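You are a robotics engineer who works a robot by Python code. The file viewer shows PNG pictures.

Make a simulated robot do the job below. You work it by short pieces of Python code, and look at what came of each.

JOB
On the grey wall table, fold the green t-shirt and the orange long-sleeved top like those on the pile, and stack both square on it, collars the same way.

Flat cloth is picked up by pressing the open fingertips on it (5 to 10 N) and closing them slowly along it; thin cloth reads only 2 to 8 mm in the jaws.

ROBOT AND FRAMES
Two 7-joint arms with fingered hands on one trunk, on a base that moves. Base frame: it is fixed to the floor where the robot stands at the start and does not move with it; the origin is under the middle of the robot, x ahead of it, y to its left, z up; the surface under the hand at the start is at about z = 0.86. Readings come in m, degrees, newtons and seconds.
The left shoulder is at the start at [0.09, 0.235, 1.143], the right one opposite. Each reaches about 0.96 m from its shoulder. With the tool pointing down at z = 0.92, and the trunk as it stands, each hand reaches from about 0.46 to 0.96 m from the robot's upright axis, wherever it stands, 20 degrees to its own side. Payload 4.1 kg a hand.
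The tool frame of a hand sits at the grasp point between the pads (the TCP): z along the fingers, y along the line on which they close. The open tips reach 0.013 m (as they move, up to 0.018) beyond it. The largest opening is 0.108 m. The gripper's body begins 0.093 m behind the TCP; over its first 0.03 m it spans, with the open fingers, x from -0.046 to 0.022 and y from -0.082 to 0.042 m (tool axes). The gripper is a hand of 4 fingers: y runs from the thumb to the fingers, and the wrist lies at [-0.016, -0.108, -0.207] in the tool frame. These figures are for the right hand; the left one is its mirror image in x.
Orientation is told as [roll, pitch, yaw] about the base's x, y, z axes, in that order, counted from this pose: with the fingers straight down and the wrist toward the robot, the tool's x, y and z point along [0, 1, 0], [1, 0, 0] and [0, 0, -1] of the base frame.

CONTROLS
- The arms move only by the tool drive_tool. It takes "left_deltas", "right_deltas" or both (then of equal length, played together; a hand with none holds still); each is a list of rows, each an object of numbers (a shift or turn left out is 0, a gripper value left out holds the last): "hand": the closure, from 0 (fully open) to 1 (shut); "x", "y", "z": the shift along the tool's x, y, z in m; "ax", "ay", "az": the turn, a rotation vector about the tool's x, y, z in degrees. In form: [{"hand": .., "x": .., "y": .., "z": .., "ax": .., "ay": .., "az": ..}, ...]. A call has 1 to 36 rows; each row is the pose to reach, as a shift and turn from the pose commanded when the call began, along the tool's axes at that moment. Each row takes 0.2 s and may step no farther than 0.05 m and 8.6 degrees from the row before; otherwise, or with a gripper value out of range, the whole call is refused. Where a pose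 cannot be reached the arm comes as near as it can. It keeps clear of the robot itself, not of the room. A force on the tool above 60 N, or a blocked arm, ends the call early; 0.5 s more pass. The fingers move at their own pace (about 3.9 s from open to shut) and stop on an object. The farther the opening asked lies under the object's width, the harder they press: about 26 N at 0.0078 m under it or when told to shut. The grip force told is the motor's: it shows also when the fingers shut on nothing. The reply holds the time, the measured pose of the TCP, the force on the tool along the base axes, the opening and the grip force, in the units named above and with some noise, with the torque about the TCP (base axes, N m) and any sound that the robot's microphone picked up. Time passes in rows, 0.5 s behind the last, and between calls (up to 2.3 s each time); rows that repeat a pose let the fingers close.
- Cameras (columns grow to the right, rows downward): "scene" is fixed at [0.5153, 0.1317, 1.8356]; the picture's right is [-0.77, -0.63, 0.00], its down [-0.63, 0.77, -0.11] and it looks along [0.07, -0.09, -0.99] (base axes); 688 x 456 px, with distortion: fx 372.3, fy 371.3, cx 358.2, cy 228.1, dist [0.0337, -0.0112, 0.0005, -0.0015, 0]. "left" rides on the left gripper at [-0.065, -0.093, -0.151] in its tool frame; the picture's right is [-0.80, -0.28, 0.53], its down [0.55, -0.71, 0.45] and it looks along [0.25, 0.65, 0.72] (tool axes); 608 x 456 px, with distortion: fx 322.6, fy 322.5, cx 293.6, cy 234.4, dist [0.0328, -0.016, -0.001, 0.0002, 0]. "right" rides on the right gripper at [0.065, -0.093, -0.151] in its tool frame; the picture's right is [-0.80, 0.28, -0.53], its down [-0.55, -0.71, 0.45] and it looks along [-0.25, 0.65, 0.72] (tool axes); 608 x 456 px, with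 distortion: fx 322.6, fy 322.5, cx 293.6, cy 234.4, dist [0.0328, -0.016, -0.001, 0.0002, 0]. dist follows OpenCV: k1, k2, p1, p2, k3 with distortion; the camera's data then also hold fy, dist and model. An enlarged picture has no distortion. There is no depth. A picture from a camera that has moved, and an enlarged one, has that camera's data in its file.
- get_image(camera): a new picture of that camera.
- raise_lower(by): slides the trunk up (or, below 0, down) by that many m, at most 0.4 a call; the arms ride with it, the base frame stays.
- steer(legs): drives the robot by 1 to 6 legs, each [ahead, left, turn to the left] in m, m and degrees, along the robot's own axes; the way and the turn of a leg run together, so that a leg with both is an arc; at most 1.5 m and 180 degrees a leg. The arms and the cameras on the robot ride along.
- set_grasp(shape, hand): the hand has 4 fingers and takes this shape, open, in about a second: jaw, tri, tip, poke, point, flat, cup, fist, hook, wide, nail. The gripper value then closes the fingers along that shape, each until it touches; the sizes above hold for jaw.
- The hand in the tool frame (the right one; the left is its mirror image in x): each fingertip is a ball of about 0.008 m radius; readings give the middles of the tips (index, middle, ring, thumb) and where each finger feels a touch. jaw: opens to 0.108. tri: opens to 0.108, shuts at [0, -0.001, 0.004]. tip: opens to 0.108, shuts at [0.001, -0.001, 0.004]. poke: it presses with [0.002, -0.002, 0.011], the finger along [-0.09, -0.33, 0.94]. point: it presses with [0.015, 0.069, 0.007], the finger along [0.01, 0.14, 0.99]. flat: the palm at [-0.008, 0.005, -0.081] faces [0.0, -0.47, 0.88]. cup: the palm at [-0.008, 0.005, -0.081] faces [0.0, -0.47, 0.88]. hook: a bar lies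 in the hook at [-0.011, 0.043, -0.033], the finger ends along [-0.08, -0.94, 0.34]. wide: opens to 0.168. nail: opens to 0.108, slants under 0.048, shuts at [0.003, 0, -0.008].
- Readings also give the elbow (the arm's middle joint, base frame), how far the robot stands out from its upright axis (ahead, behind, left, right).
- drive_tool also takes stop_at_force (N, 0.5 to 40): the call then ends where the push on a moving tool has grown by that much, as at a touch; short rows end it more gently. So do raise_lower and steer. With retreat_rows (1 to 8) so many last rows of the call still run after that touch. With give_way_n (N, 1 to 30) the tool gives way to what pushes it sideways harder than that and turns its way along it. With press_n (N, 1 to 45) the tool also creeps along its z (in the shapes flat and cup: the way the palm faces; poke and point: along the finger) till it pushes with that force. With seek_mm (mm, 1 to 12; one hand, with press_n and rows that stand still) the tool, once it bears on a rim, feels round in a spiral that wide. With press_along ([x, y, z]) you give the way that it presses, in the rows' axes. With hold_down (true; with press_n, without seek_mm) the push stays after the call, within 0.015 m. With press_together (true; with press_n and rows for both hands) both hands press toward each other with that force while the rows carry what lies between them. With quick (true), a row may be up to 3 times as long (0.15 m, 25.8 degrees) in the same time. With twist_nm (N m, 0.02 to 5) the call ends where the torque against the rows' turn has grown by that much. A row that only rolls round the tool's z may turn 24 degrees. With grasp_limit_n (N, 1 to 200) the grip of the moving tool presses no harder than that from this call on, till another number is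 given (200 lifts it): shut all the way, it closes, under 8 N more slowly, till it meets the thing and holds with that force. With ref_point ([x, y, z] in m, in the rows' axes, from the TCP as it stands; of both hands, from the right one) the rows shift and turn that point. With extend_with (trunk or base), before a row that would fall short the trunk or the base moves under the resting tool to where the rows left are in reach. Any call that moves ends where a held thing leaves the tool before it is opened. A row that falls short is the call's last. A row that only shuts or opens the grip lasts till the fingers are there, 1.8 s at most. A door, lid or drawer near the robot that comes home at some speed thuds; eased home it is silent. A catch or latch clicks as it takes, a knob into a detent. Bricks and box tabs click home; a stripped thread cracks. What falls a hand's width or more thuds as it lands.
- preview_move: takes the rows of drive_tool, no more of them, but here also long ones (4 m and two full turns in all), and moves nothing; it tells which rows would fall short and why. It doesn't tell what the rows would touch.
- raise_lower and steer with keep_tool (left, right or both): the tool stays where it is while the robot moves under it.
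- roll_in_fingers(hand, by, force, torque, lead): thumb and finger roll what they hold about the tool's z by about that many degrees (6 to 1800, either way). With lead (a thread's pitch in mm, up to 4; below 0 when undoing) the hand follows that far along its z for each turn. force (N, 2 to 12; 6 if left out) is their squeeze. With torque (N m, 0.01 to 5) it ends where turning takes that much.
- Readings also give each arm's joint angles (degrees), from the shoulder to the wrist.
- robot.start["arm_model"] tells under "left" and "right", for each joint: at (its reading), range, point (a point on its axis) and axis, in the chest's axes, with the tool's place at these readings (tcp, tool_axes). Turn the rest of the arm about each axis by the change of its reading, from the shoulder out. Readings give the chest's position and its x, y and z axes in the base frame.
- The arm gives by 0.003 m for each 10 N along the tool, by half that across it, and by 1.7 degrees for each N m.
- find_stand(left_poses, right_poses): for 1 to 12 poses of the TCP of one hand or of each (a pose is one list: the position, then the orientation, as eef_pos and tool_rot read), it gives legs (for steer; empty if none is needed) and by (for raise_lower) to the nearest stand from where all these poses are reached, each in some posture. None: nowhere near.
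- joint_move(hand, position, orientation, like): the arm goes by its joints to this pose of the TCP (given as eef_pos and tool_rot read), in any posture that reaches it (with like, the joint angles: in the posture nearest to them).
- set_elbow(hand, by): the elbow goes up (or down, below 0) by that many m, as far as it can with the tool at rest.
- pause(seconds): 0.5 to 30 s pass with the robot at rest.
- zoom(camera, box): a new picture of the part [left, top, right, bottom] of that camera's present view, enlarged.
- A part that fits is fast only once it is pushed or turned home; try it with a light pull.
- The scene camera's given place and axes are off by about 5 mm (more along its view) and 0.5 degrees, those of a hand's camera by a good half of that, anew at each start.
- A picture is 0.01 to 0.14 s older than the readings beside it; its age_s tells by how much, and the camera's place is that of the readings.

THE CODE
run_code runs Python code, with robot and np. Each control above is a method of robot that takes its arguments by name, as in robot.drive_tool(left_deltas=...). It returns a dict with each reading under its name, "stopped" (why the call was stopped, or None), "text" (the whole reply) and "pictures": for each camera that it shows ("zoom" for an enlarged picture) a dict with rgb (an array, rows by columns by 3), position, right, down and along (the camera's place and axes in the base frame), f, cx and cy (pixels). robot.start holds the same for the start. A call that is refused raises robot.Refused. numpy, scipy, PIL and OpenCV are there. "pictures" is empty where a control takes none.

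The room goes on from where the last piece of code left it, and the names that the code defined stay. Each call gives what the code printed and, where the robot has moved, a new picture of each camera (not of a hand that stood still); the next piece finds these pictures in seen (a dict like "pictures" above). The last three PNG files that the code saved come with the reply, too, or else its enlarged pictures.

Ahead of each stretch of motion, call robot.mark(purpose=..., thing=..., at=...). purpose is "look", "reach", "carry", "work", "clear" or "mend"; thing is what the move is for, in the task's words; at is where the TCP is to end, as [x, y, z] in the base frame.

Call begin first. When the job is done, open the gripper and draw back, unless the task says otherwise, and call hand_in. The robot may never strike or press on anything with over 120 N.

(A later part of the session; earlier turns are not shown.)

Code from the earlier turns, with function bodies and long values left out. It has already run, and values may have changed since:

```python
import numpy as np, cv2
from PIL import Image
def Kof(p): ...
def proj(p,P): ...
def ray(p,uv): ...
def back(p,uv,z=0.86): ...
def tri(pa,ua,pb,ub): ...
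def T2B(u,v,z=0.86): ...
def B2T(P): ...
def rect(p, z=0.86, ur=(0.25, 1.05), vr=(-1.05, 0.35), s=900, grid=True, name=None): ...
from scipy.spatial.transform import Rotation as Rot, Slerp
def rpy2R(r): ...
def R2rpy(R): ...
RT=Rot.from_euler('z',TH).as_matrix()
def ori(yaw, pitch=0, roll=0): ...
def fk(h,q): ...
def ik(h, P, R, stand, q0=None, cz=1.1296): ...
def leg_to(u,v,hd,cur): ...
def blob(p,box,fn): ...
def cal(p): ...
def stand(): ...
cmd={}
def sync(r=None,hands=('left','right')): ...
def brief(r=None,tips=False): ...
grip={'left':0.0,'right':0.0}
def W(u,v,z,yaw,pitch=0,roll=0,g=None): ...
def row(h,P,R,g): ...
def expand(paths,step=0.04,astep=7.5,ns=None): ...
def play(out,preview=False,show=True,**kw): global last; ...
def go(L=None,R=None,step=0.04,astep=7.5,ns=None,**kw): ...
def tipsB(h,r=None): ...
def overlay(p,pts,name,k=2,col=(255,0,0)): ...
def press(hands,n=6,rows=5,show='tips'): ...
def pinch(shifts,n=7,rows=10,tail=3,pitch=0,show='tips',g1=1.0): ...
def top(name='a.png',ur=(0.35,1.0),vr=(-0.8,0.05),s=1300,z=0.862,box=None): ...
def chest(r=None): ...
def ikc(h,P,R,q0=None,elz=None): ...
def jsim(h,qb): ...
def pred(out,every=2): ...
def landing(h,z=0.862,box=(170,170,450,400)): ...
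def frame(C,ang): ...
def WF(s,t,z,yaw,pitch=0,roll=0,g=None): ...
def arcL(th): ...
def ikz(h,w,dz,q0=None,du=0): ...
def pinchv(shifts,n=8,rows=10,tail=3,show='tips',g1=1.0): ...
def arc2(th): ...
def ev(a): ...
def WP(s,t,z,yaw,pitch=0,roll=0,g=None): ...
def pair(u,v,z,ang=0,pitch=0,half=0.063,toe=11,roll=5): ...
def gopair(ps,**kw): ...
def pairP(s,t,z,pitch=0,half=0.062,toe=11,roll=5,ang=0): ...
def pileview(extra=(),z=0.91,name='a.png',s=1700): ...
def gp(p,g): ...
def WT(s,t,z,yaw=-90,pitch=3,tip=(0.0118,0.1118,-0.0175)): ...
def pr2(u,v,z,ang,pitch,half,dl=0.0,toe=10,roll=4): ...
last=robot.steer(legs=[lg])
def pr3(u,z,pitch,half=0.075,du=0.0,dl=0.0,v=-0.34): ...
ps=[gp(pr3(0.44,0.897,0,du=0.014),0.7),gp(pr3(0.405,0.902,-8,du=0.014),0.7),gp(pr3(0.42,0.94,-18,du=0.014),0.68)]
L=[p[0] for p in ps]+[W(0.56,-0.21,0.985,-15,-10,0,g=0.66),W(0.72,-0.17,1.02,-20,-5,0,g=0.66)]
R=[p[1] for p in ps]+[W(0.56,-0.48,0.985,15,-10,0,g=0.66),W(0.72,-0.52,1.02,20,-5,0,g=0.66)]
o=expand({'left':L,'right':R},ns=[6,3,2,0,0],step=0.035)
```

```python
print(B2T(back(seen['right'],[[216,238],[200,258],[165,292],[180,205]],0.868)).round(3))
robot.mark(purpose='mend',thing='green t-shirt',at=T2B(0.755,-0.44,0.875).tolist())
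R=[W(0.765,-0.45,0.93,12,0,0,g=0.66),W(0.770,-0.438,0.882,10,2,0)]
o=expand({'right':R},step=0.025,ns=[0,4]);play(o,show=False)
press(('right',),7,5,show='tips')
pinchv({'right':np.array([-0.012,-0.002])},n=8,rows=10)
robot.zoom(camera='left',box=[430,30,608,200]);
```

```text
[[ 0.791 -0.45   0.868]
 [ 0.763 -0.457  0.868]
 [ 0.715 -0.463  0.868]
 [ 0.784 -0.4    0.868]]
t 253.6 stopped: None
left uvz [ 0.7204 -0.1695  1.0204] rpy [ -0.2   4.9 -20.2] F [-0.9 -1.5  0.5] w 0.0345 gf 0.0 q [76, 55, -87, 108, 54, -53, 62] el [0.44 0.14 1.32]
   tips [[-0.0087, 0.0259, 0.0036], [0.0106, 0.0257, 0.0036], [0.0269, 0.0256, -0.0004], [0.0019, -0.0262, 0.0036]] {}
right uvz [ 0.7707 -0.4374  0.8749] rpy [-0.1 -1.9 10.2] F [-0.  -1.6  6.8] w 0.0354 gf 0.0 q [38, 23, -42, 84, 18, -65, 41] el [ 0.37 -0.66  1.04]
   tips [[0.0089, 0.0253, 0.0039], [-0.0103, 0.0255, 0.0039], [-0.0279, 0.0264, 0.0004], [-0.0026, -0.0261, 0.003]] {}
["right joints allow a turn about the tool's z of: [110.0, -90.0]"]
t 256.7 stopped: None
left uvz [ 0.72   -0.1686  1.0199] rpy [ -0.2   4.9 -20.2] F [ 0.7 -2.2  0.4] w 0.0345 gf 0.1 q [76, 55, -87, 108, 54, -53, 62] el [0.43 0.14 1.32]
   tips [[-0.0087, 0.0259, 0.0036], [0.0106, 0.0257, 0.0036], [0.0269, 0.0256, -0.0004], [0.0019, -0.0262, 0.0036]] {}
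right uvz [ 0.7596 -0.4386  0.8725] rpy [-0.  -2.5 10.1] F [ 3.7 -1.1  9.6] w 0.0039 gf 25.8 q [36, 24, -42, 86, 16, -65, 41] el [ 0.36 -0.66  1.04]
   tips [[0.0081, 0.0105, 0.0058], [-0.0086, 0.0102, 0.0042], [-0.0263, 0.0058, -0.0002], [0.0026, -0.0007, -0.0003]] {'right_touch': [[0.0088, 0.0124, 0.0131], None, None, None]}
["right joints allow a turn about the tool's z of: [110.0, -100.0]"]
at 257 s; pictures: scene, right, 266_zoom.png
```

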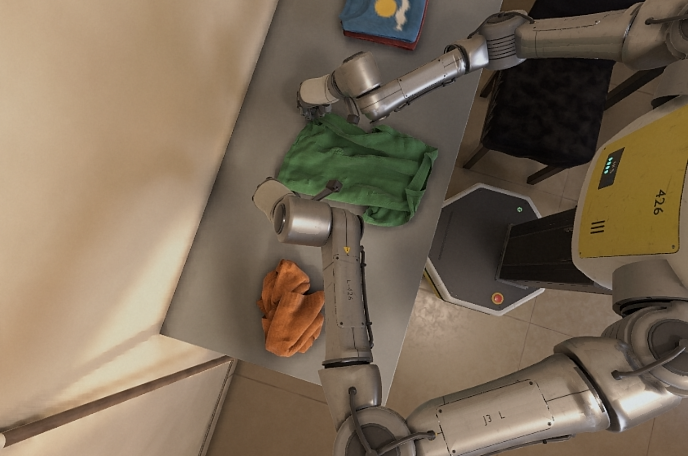

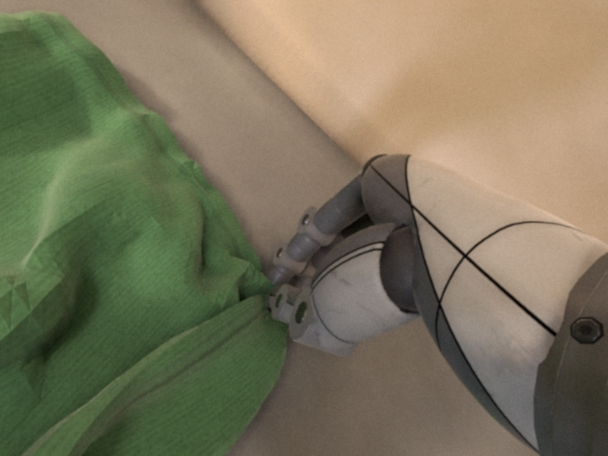

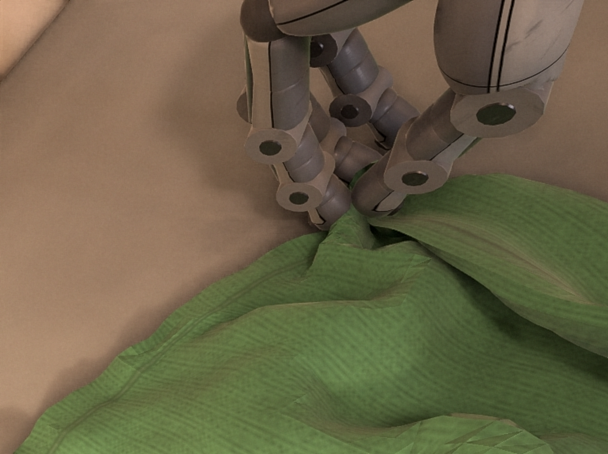

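```python
sync()
R=[W(0.76,-0.43,0.95,10,2),W(0.765,-0.40,1.08,10,8),W(0.77,-0.39,1.17,10,12)]
o=expand({'right':R},step=0.03);pred(o,4);play(o,preview=True)
robot.mark(purpose='mend',thing='green t-shirt',at=R[-1][0].tolist())
play(o);pl=robot.get_image(camera='left')['pictures']['left'];Image.fromarray(pl['rgb']).save('b.png');robot.zoom(camera='scene',box=[250,90,450,240]);
```

```text
right 0 [ 0.76  -0.436  0.898] [ 37.  24. -42.  88.  18. -68.  41.] 0.0 [ 0.37 -0.66  1.05]
right 4 [ 0.762 -0.418  1.002] [ 43.  25. -39.  97.  21. -80.  42.] 0.0 [ 0.4  -0.66  1.08]
right 8 [ 0.766 -0.397  1.102] [ 50.  25. -36. 102.  22. -87.  44.] 0.0 [ 0.43 -0.65  1.11]
right 11 [ 0.77 -0.39  1.17] [ 55.  25. -34. 104.  24. -91.  44.] 0.0 [ 0.45 -0.64  1.14]
12 rows; every row is in reach
right fingertips at the last pose, as now bent (base frame): [[0.871, -0.059, 1.163], [0.874, -0.071, 1.163], [0.88, -0.088, 1.165], [0.86, -0.066, 1.164]]
t 260.0 stopped: None
left uvz [ 0.7207 -0.1692  1.0195] rpy [ -0.2   4.9 -20.2] F [ 0.7 -0.9 -0.6] w 0.0345 gf 0.0 q [76, 55, -87, 108, 54, -53, 62] el [0.43 0.14 1.32]
right uvz [ 0.7716 -0.3892  1.1644] rpy [ -0.1 -11.6  10. ] F [ 0.1 -1.7 -1.1] w 0.0024 gf 26.2 q [55, 24, -33, 104, 23, -92, 44] el [ 0.45 -0.64  1.14]
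["right joints allow a turn about the tool's z of: [80.0, -160.0]"]
at 260 s; pictures: scene, right, b.png
```

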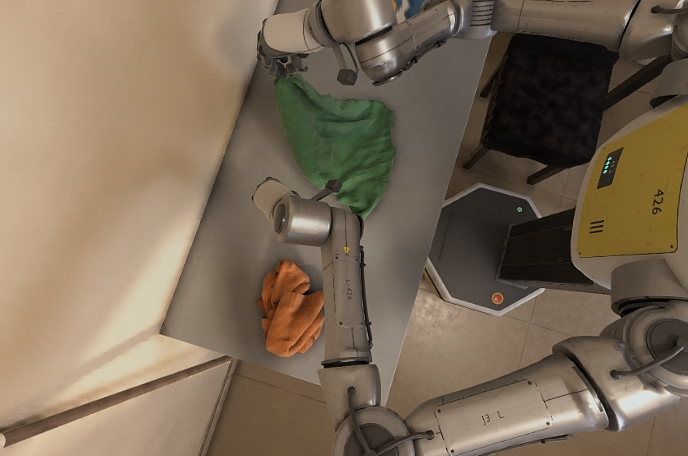

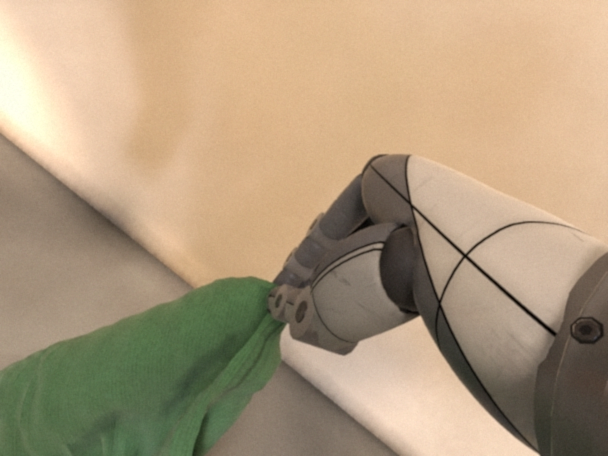

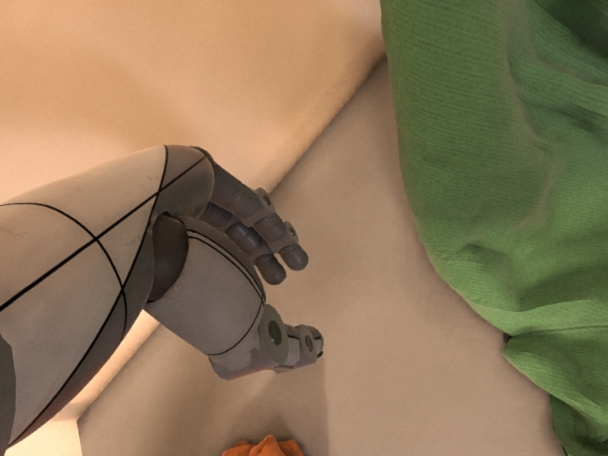

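```python
sync()
R=[W(0.74,-0.40,1.25,10,22),W(0.72,-0.41,1.33,10,30)]
L=[W(0.73,-0.10,1.06,-50,10,0,g=0.6),W(0.74,-0.06,1.10,-72,25,0,g=0.5)]
o=expand({'left':L,'right':R},step=0.03);pred(o,4);play(o,preview=True)
robot.mark(purpose='mend',thing='green t-shirt',at=R[-1][0].tolist())
play(o);robot.zoom(camera='scene',box=[230,0,450,230]);
```

```text
left 0 [ 0.723 -0.155  1.028] [ 75.  58. -87. 108.  55. -46.  55.] 0.0 [0.42 0.16 1.32]
left 4 [ 0.73 -0.1   1.06] [ 70.  68. -78. 105.  85. -29.   3.] 0.0 [0.38 0.21 1.32]
left 8 [ 0.74 -0.06  1.1 ] [ 55.  62. -44.  84. 127. -56. -57.] 0.0 [0.37 0.21 1.25]
right 0 [ 0.765 -0.391  1.182] [ 55.  25. -33. 106.  22. -92.  44.] 0.0 [ 0.45 -0.64  1.14]
right 4 [ 0.74 -0.4   1.25] [ 56.  27. -30. 115.  20. -96.  46.] 0.0 [ 0.46 -0.65  1.15]
right 8 [ 0.72 -0.41  1.33] [ 60.  29. -27. 121.  19. -99.  46.] 0.0 [ 0.47 -0.66  1.19]
9 rows; every row is in reach
left fingertips at the last pose, as now bent (base frame): [[0.716, 0.2, 1.108], [0.731, 0.213, 1.108], [0.743, 0.225, 1.112], [0.694, 0.244, 1.087]]
right fingertips at the last pose, as now bent (base frame): [[0.831, -0.097, 1.331], [0.834, -0.11, 1.33], [0.84, -0.127, 1.332], [0.821, -0.104, 1.329]]
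t 264.4 stopped: None
left uvz [ 0.7392 -0.0608  1.101 ] rpy [  0.2 -24.9 -72. ] F [-0.2  1.9 -0.7] w 0.052 gf 0.0 q [61, 66, -56, 84, 137, -50, -63] el [0.37 0.21 1.29]
right uvz [ 0.7203 -0.4096  1.3301] rpy [  0.1 -29.9   9.9] F [ 0.8 -0.7  0. ] w 0.0024 gf 25.7 q [60, 29, -27, 122, 19, -99, 46] el [ 0.47 -0.66  1.19]
["left joints allow a turn about the tool's z of: [130.0, -30.0]", "right joints allow a turn about the tool's z of: [30.0, -240.0]"]
at 264 s; pictures: scene, right, left, 275_zoom.png
```

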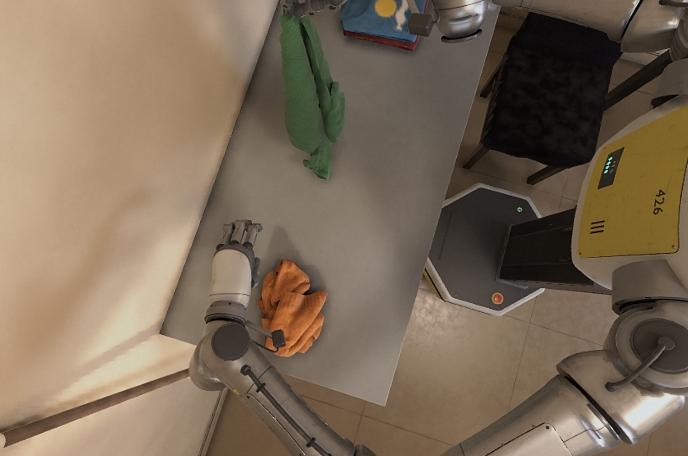

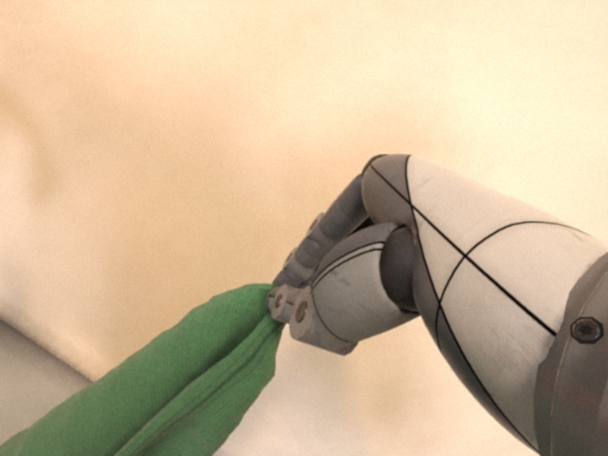

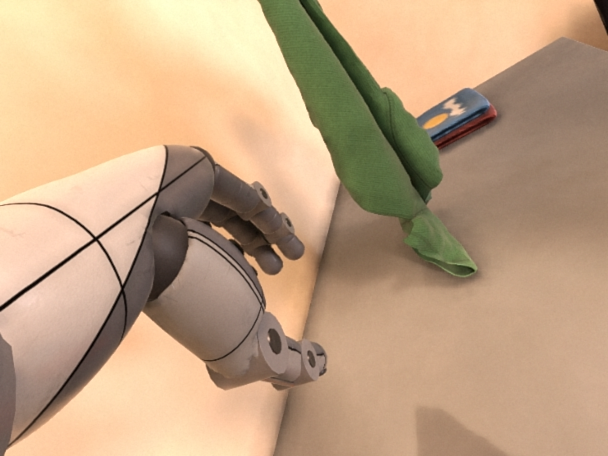

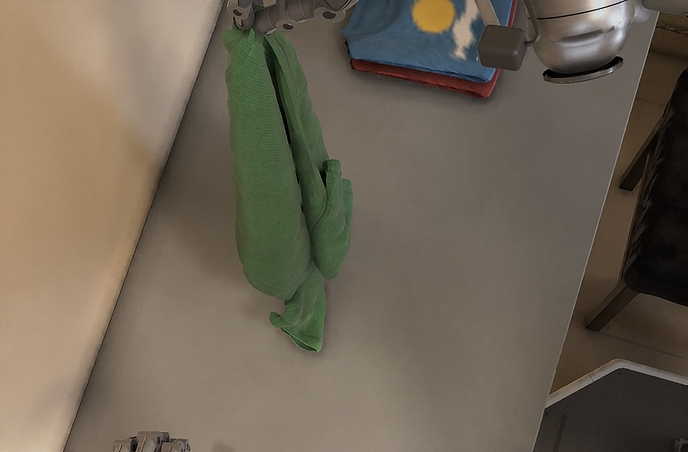

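```python
R=[W(0.68,-0.40,1.42,45,35),W(0.64,-0.39,1.43,125,35)]
o=expand({'right':R},step=0.03,astep=6);pred(o,4);play(o,preview=True)
robot.mark(purpose='mend',thing='green t-shirt',at=R[-1][0].tolist())
play(o);pl=robot.get_image(camera='left')['pictures']['left'];Image.fromarray(pl['rgb']).save('b.png');z=robot.zoom(camera='scene',box=[260,0,440,200])['pictures']['zoom'];Image.fromarray(z['rgb']).save('c.png')
```

```text
right 0 [ 0.713 -0.408  1.345] [ 60.  30. -24. 122.  25. -96.  43.] 0.0 [ 0.47 -0.67  1.19]
right 4 [ 0.687 -0.402  1.405] [ 62.  32. -10. 122.  51. -87.  26.] 0.0 [ 0.47 -0.68  1.21]
right 8 [ 0.671 -0.398  1.422] [ 63.  31.   1. 113.  76. -86.   6.] 0.0 [ 0.47 -0.68  1.22]
right 12 [ 0.66  -0.395  1.425] [ 68.  27.   7.  98.  96. -95. -13.] 0.0 [ 0.49 -0.65  1.24]
right 16 [ 0.649 -0.392  1.428] [  75.   24.   10.   79.  110. -109.  -27.] 0.0 [ 0.5  -0.62  1.28]
right 19 [ 0.64 -0.39  1.43] [  82.   29.   -3.   62.  128. -114.  -41.] 0.0 [ 0.51 -0.62  1.33]
20 rows; every row is in reach
right fingertips at the last pose, as now bent (base frame): [[0.73, -0.113, 1.433], [0.739, -0.105, 1.431], [0.753, -0.093, 1.432], [0.741, -0.12, 1.429]]
t 271.3 stopped: None
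left uvz [ 0.7394 -0.0609  1.1003] rpy [  0.2 -24.9 -72. ] F [ 0.2 -0.7 -0.6] w 0.052 gf 0.0 q [62, 67, -56, 84, 137, -50, -63] el [0.37 0.22 1.29]
right uvz [ 0.6403 -0.39    1.4304] rpy [-1.000e-01 -3.500e+01  1.249e+02] F [ 1.4 -1.6 -1.8] w 0.0024 gf 26.1 q [83, 32, -9, 63, 132, -111, -42] el [ 0.5  -0.64  1.34]
["right joints allow a turn about the tool's z of: [210.0, -10.0]"]
at 272 s; pictures: scene, right, b.png, c.png
```

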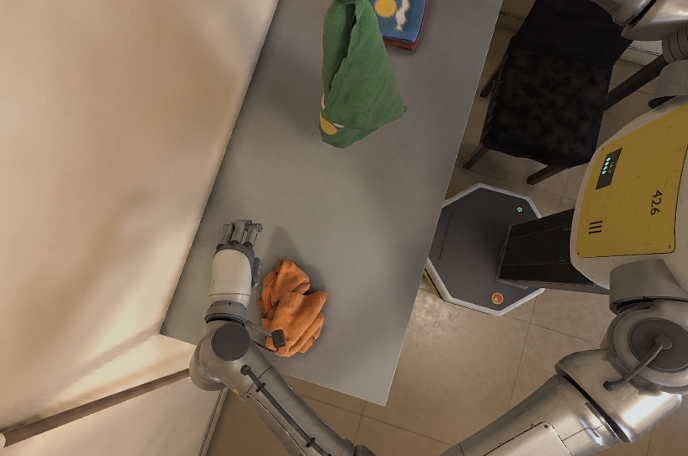

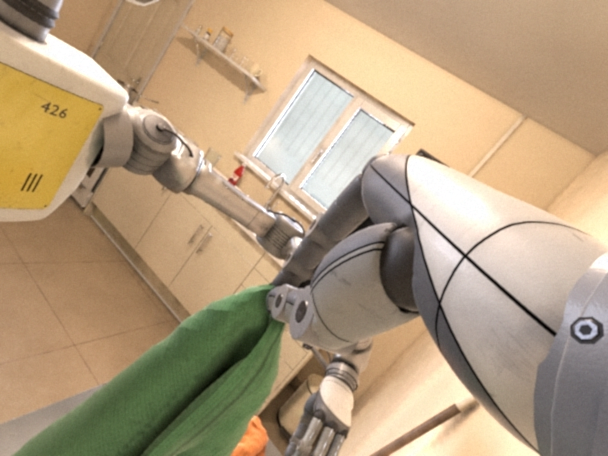

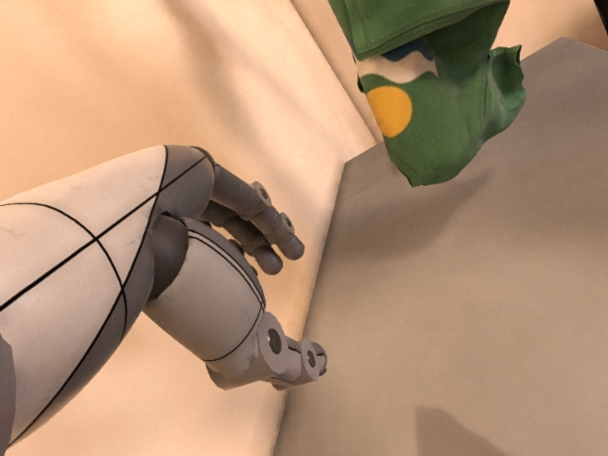

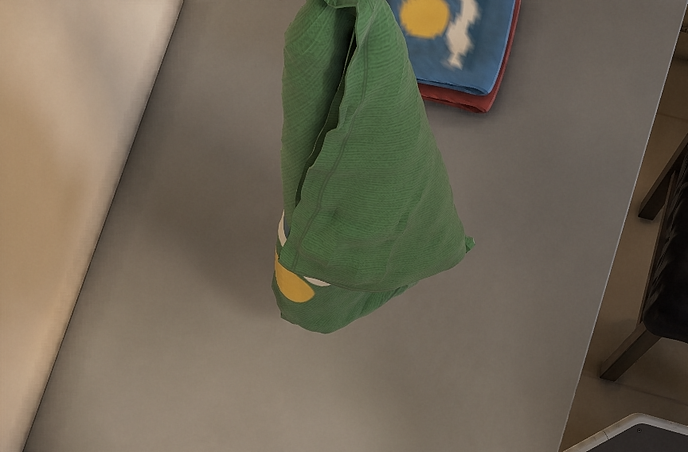

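```python
zl=robot.zoom(camera='left',box=[320,0,540,165])['pictures']['zoom']
zs=robot.zoom(camera='scene',box=[305,70,415,155])['pictures']['zoom']
```

```text
at 273 s; pictures: 282_zoom.png, 283_zoom.png
```

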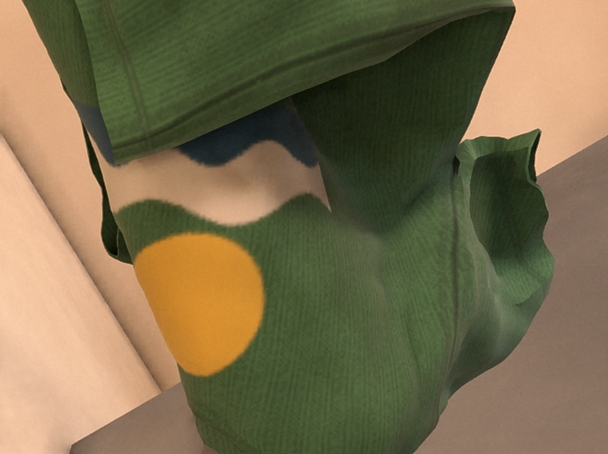

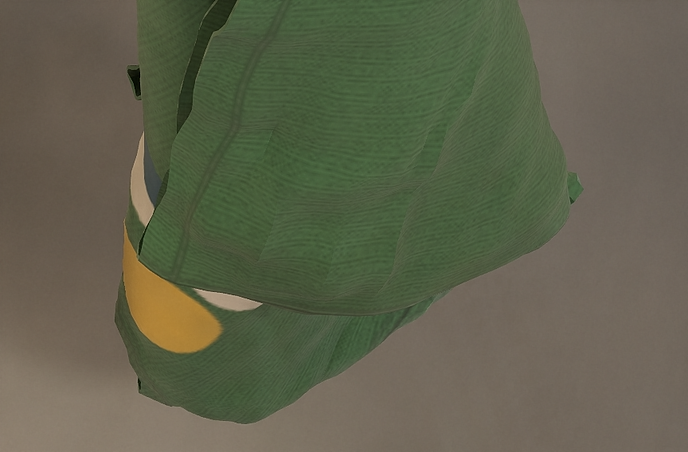

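```python
zsc=cal(zs)
def T3(a,b,pa=None,pb=None):
    P,e=tri(pa or zl,a,pb or zsc,b);return B2T(P)[0].round(3),round(e,4)
print('corner',T3([114,165],[138,258]))
print('stitch end',T3([152,152],[174,279]))
print('fold end',T3([515,12],[568,222]))
print('sun',T3([263,295],[222,330]),T3([200,376],[180,353]))
print('bottom',T3([260,520],[140,392]))
print('cuff',T3([540,131],[575,173]))
# hem edge: search along epipolar
for a in ([78,60],[70,10]):
    best=[]
    for b in ([150,220],[165,190],[172,150],[190,115],[197,80],[205,50],[222,25],[235,0]):
        best.append((T3(a,b)[1],b,T3(a,b)[0].tolist()))
    print(a,sorted(best)[:3])
for a in ([300,92],[390,58]):
    best=[]
    for b in ([220,292],[260,302],[300,311],[340,315],[380,313],[420,302],[460,285],[500,268]):
        best.append((T3(a,b)[1],b,T3(a,b)[0].tolist()))
    print(a,sorted(best)[:2])
```

```text
corner (array([ 0.682, -0.32 ,  1.156]), np.float64(0.0003))
stitch end (array([ 0.669, -0.318,  1.151]), np.float64(0.0005))
fold end (array([ 0.541, -0.403,  1.102]), np.float64(0.003))
sun (array([ 0.659, -0.33 ,  1.08 ]), np.float64(0.0022)) (array([ 0.684, -0.32 ,  1.066]), np.float64(0.0209))
bottom (array([ 0.702, -0.323,  0.992]), np.float64(0.0062))
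cuff (array([ 0.542, -0.451,  1.042]), np.float64(0.0037))
[78, 60] [(np.float64(0.001), [150, 220], [0.675, -0.321, 1.191]), (np.float64(0.0035), [172, 150], [0.676, -0.347, 1.191]), (np.float64(0.0039), [165, 190], [0.675, -0.332, 1.191])]
[70, 10] [(np.float64(0.0001), [172, 150], [0.671, -0.34, 1.206]), (np.float64(0.0006), [165, 190], [0.67, -0.326, 1.206]), (np.float64(0.0021), [150, 220], [0.67, -0.315, 1.206])]
[300, 92] [(np.float64(0.0039), [300, 311], [0.622, -0.325, 1.137]), (np.float64(0.0102), [340, 315], [0.614, -0.329, 1.136])]
[390, 58] [(np.float64(0.0051), [380, 313], [0.594, -0.336, 1.127]), (np.float64(0.0066), [420, 302], [0.587, -0.347, 1.124])]
at 273 s; pictures: none, as the robot has not moved
```

```python
def oriZY(z,y):
    z=np.array(z,float);z/=np.linalg.norm(z);y=np.array(y,float);y=y-z*(y@z);y/=np.linalg.norm(y)
    return RT@np.stack([np.cross(y,z),y,z],1)
sync()
Rg=oriZY([-0.85,-0.28,-0.42],[0,-1,0]);print(R2rpy(RT.T@Rg))
R=[W(0.58,-0.37,1.43,125,35),W(0.53,-0.36,1.43,125,35)]
zt=Rg[:,2]
Pc=T2B(0.572,-0.29,1.156)
L=[(T2B(0.72,-0.13,1.15),Rot.from_matrix(cmd['left'][1]).as_matrix()@Rot.from_rotvec(0.5*Rot.from_matrix(cmd['left'][1].T@Rg).as_rotvec()).as_matrix(),0.65),(Pc-0.07*zt,Rg,0.72)]
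o=expand({'left':L,'right':R},step=0.03,astep=6);pred(o,3);play(o,preview=True);
```

```text
[-64.6444724   -7.20786152 -75.17019139]
left 0 [ 0.736 -0.072  1.109] [ 65.  64. -57.  80. 138. -56. -59.] 0.0 [0.39 0.2  1.3 ]
left 3 [ 0.726 -0.107  1.133] [ 72.  56. -59.  68. 141. -72. -49.] 0.0 [0.43 0.16 1.31]
left 6 [ 0.705 -0.153  1.156] [ 76.  48. -61.  58. 145. -84. -39.] 0.0 [0.46 0.11 1.31]
left 9 [ 0.661 -0.223  1.174] [ 77.  42. -62.  59. 152. -88. -26.] 0.0 [0.48 0.07 1.3 ]
left 11 [ 0.632 -0.27   1.186] [ 78.  38. -63.  59. 157. -89. -18.] 0.0 [0.49 0.04 1.29]
right 0 [ 0.63  -0.387  1.43 ] [  82.   32.   -9.   65.  133. -110.  -41.] 0.0 [ 0.5  -0.64  1.33]
right 3 [ 0.6   -0.377  1.43 ] [  79.   33.   -9.   74.  135. -105.  -37.] 0.0 [ 0.5  -0.65  1.31]
right 6 [ 0.572 -0.368  1.43 ] [  76.   33.   -8.   82.  136. -101.  -33.] 0.0 [ 0.5  -0.66  1.3 ]
right 9 [ 0.547 -0.363  1.43 ] [ 75.  34.  -8.  89. 137. -97. -30.] 0.0 [ 0.49 -0.67  1.29]
right 11 [ 0.53 -0.36  1.43] [ 74.  35.  -8.  93. 137. -95. -28.] 0.0 [ 0.49 -0.67  1.29]
12 rows; every row is in reach
left fingertips at the last pose, as now bent (base frame): [[0.702, -0.04, 1.197], [0.708, -0.037, 1.18], [0.72, -0.032, 1.165], [0.666, 0.017, 1.178]]
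right fingertips at the last pose, as now bent (base frame): [[0.616, -0.128, 1.433], [0.626, -0.119, 1.431], [0.639, -0.107, 1.432], [0.627, -0.134, 1.429]]
at 273 s; pictures: scene
```

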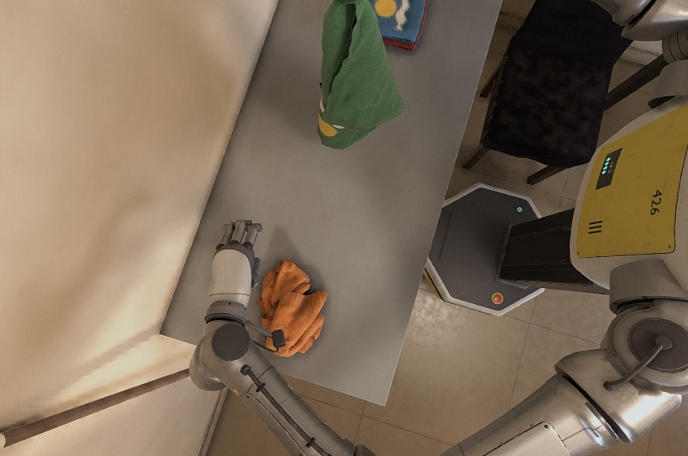

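```python
robot.mark(purpose='mend',thing='green t-shirt',at=B2T(Pc)[0].tolist() and Pc.tolist())
play(o,show='tips')
zl=robot.zoom(camera='left',box=[220,170,460,400])['pictures']['zoom'];zs=robot.zoom(camera='scene',box=[320,70,450,170])['pictures']['zoom'];zsc=cal(zs)
```

```text
t 276.2 stopped: None
left uvz [ 0.6324 -0.27    1.1858] rpy [-64.9  -7.2 -75.1] F [ 0.5 -0.4 -0.7] w 0.0291 gf 0.0 q [70, 36, -47, 63, 144, -92, -10] el [0.48 0.05 1.25]
   tips [[-0.0093, 0.0229, 0.0042], [0.0092, 0.0233, 0.0038], [0.027, 0.0239, 0.0], [0.0003, -0.0241, 0.0033]] {}
right uvz [ 0.5301 -0.3603  1.4295] rpy [  0.5 -35.  124.9] F [ 1.  -2.  -0.7] w 0.0024 gf 25.6 q [73, 34, -7, 94, 137, -95, -27] el [ 0.49 -0.67  1.28]
   tips [[0.0028, 0.0111, 0.0043], [-0.0098, 0.0071, 0.0043], [-0.0273, 0.0044, 0.0], [0.0021, -0.0002, 0.0003]] {}
["left joints allow a turn about the tool's z of: [30.0, -140.0]", "right joints allow a turn about the tool's z of: [230.0, -50.0]"]
at 276 s; pictures: scene, right, left, 287_zoom.png, 288_zoom.png
```

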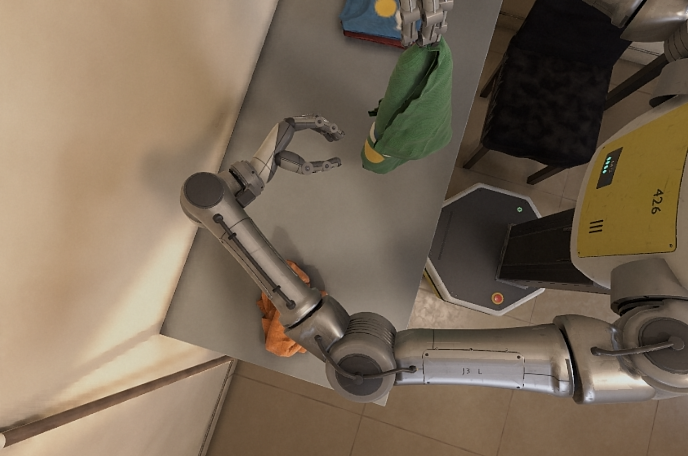

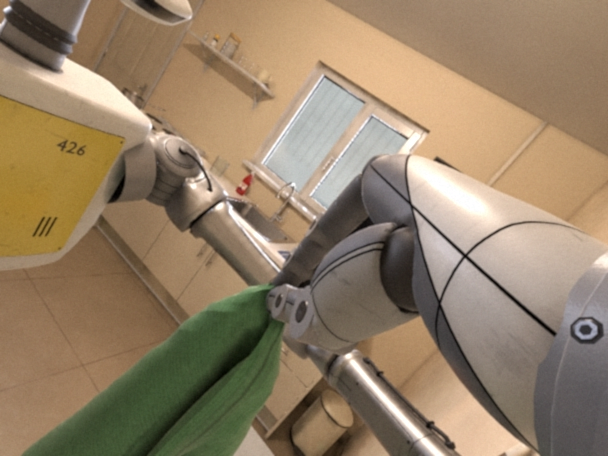

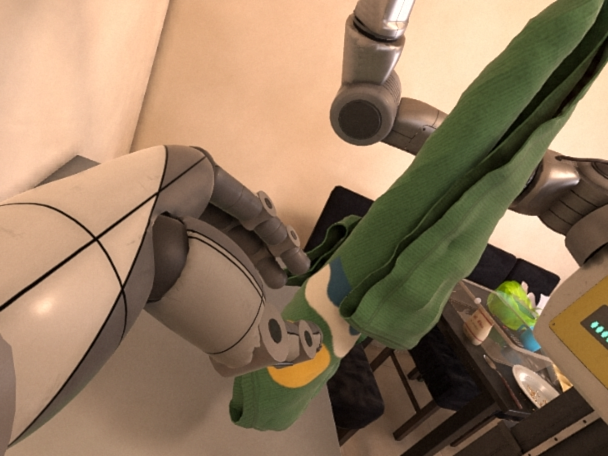

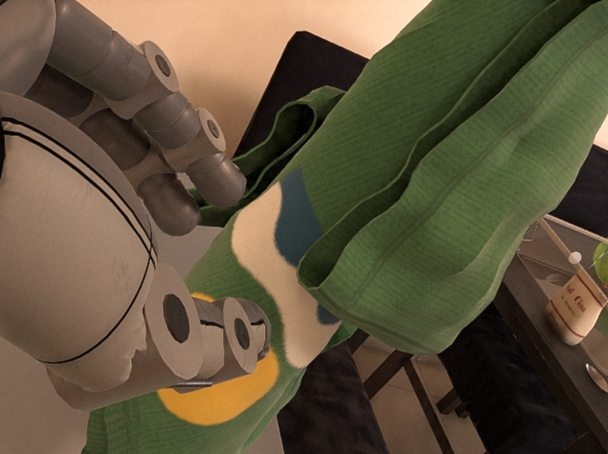

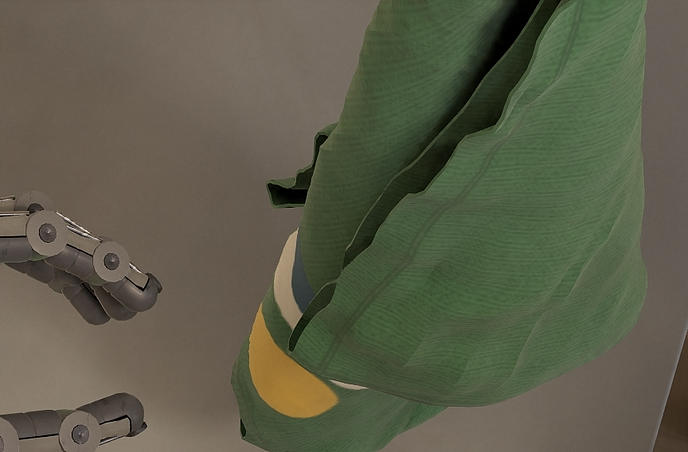

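```python
zl=robot.zoom(camera='left',box=[220,170,460,400])['pictures']['zoom'];zs=robot.zoom(camera='scene',box=[320,70,450,170])['pictures']['zoom'];zsc=cal(zs)
t=tipsB('left');print(proj(zsc,t).round(0),proj(zl,t).round(0),B2T(t).round(3))
c,e=T3([300,283],[291,349]);print('corner',c,e)
print('stitch',T3([354,322],[322,368]))
print('blue/white',T3([279,183],[297,232]),T3([322,322],[318,330]))
Pt,Rt=np.array(last['left_eef_pos']),rpy2R(last['left_tool_rot'])
print('corner in tool',Rt.T@(T2B(*c)-Pt))
```

```text
[[150. 278.]
 [132. 287.]
 [107. 293.]
 [135. 401.]] [[228. 187.]
 [181. 215.]
 [131. 238.]
 [250. 338.]] [[ 0.631 -0.293  1.195]
 [ 0.639 -0.293  1.179]
 [ 0.65  -0.293  1.165]
 [ 0.624 -0.248  1.181]]
corner [ 0.575 -0.299  1.156] 0.0099
stitch (array([ 0.557, -0.29 ,  1.158]), np.float64(0.0004))
blue/white (array([ 0.585, -0.34 ,  1.172]), np.float64(0.006)) (array([ 0.561, -0.306,  1.144]), np.float64(0.0104))
corner in tool [0.0015674  0.00943947 0.07027342]
at 279 s; pictures: 290_zoom.png, 291_zoom.png
```

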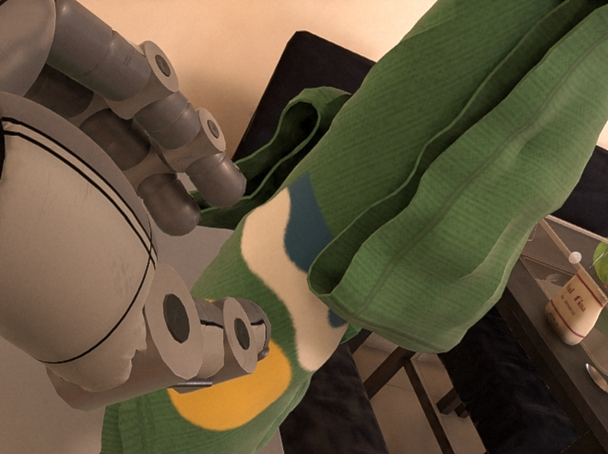

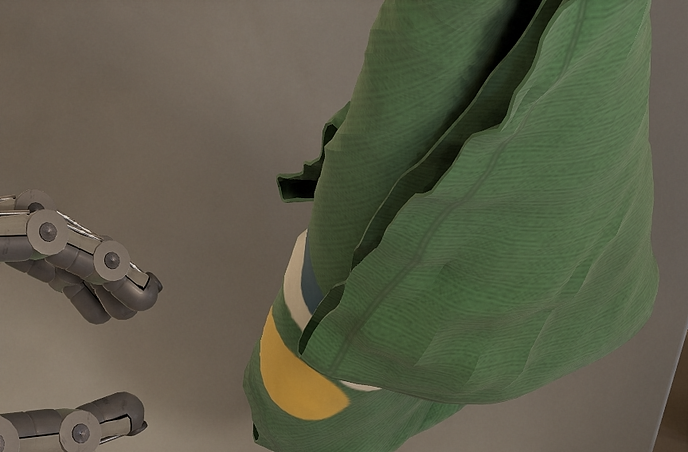

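```python
import inspect
print(cmd, grip)
print(last.keys())
from PIL import Image
pl=robot.get_image(camera='left')['pictures']['left']
ps=robot.get_image(camera='scene')['pictures']['scene']
pr_=robot.get_image(camera='right')['pictures']['right']
Image.fromarray(pl['rgb']).resize((1216,912),Image.LANCZOS).save('a_left.png')
Image.fromarray(ps['rgb']).resize((1376,912),Image.LANCZOS).save('a_scene.png')
Image.fromarray(pr_['rgb']).resize((1216,912),Image.LANCZOS).save('a_right.png')
```

```text
{'left': (array([ 0.68744121, -0.00888025,  1.18573948]), array([[ 0.40956434,  0.60023231, -0.68700671],
       [ 0.16881024, -0.78992317, -0.58951208],
       [-0.89652672,  0.12546936, -0.42484972]])), 'right': (array([ 0.62719473, -0.13086927,  1.43      ]), array([[-0.53877079, -0.6900966 , -0.48321084],
       [-0.8424524 ,  0.44133519,  0.30902623],
       [ 0.        ,  0.57357644, -0.81915204]]))} {'left': 0.72, 'right': 1.0}
dict_keys(['stopped', 'text', 'time_s', 'left_eef_pos', 'left_tool_rot', 'left_contact_force', 'left_wrist_torque', 'left_grip_width', 'left_grip_force', 'left_shape', 'left_fingertips', 'left_joint angles', 'left_elbow', 'right_eef_pos', 'right_tool_rot', 'right_contact_force', 'right_wrist_torque', 'right_grip_width', 'right_grip_force', 'right_shape', 'right_fingertips', 'right_joint angles', 'right_elbow', "left joints allow a turn about the tool's z of", "right joints allow a turn about the tool's z of", 'trunk travel left (down, up)', 'robot x, y, heading', 'stands out', 'chest position', 'chest axes', 'pictures'])
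at 279 s; pictures: a_left.png, a_scene.png, a_right.png
```

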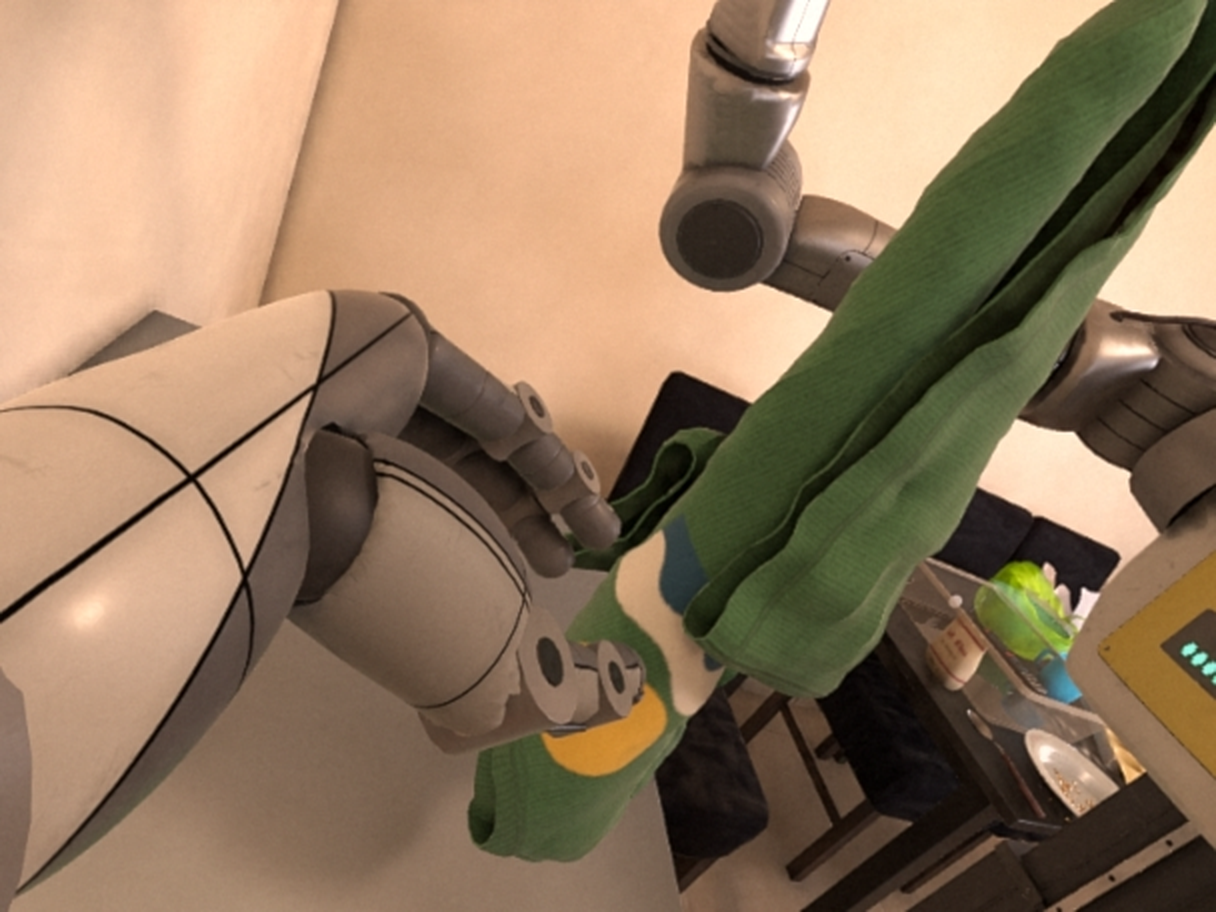

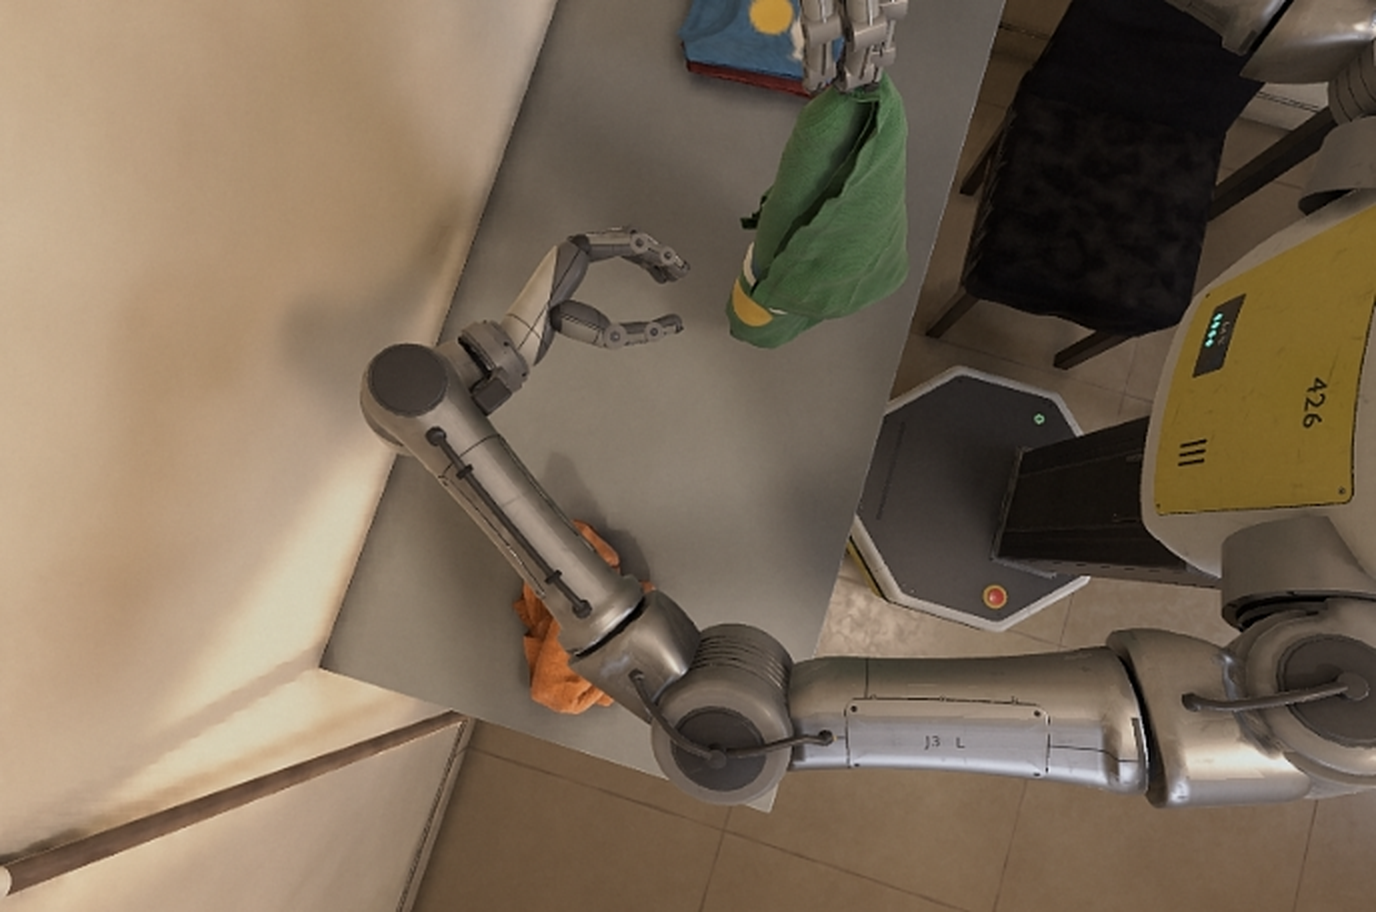

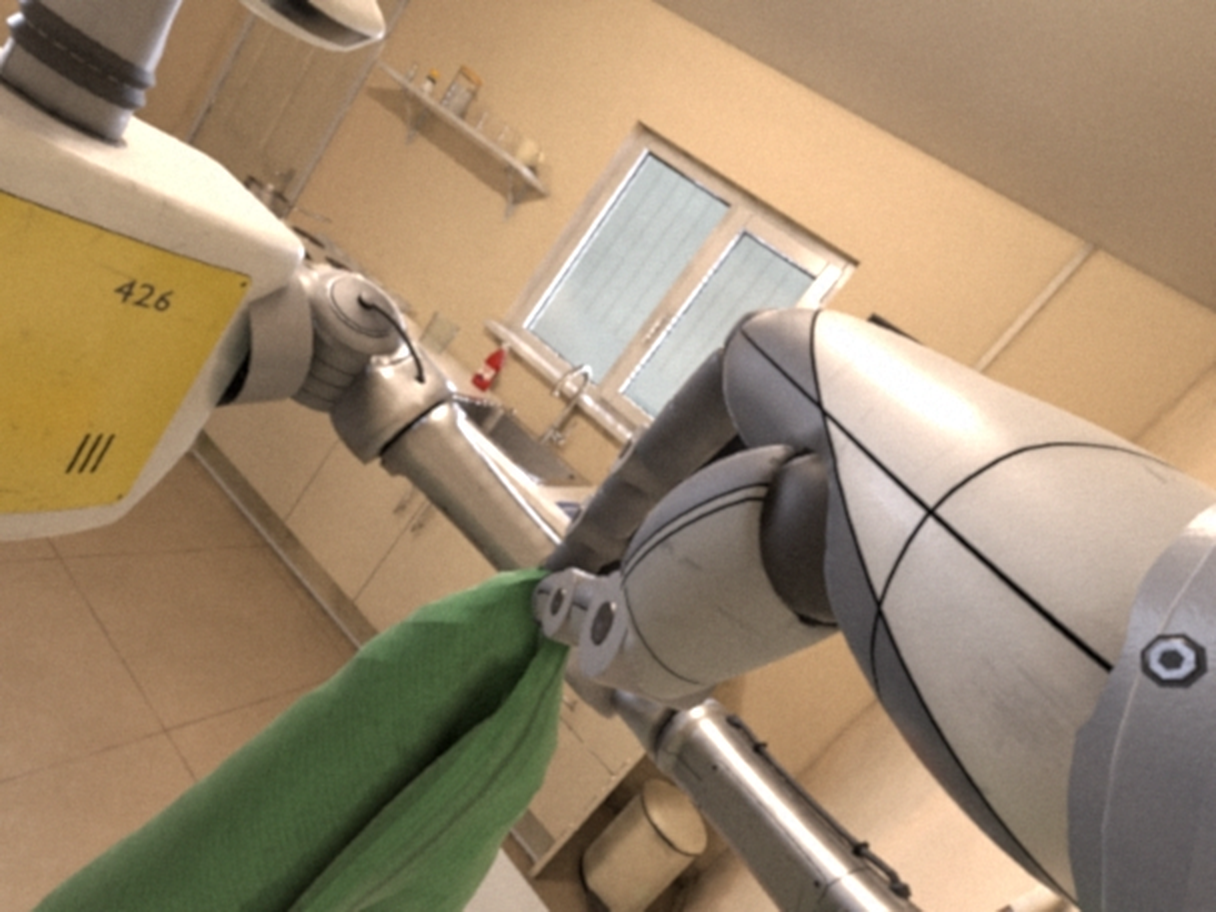

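```python
P0,Rg_=cmd['left']
tgt=P0+Rg_@np.array([-0.012,0.0,0.055])
robot.mark(purpose='reach',thing='green t-shirt',at=(P0+Rg_@np.array([-0.012,0.0,0.09])).tolist())
o=expand({'left':[(tgt,Rg_,0.72)]},step=0.03)
play(o)
z1=robot.zoom(camera='left',box=[250,220,450,400])['pictures']['zoom']
Image.fromarray(z1['rgb']).save('z1.png')
z2=robot.zoom(camera='scene',box=[320,90,440,190])['pictures']['zoom']
Image.fromarray(z2['rgb']).save('z2.png')
```

```text
t 279.7 stopped: None
left uvz [ 0.58   -0.2862  1.1732] rpy [-64.9  -7.2 -75.1] F [-0.7 -0.7  0.4] w 0.0291 gf 0.0 q [65, 40, -47, 80, 144, -82, -6] el [0.46 0.08 1.23]
right uvz [ 0.5306 -0.3612  1.4294] rpy [  0.5 -35.1 124.9] F [ 0.1 -1.8 -0.5] w 0.0024 gf 26.1 q [73, 34, -7, 94, 137, -95, -27] el [ 0.49 -0.67  1.28]
["left joints allow a turn about the tool's z of: [50.0, -150.0]"]
at 280 s; pictures: scene, left, z1.png, z2.png
```

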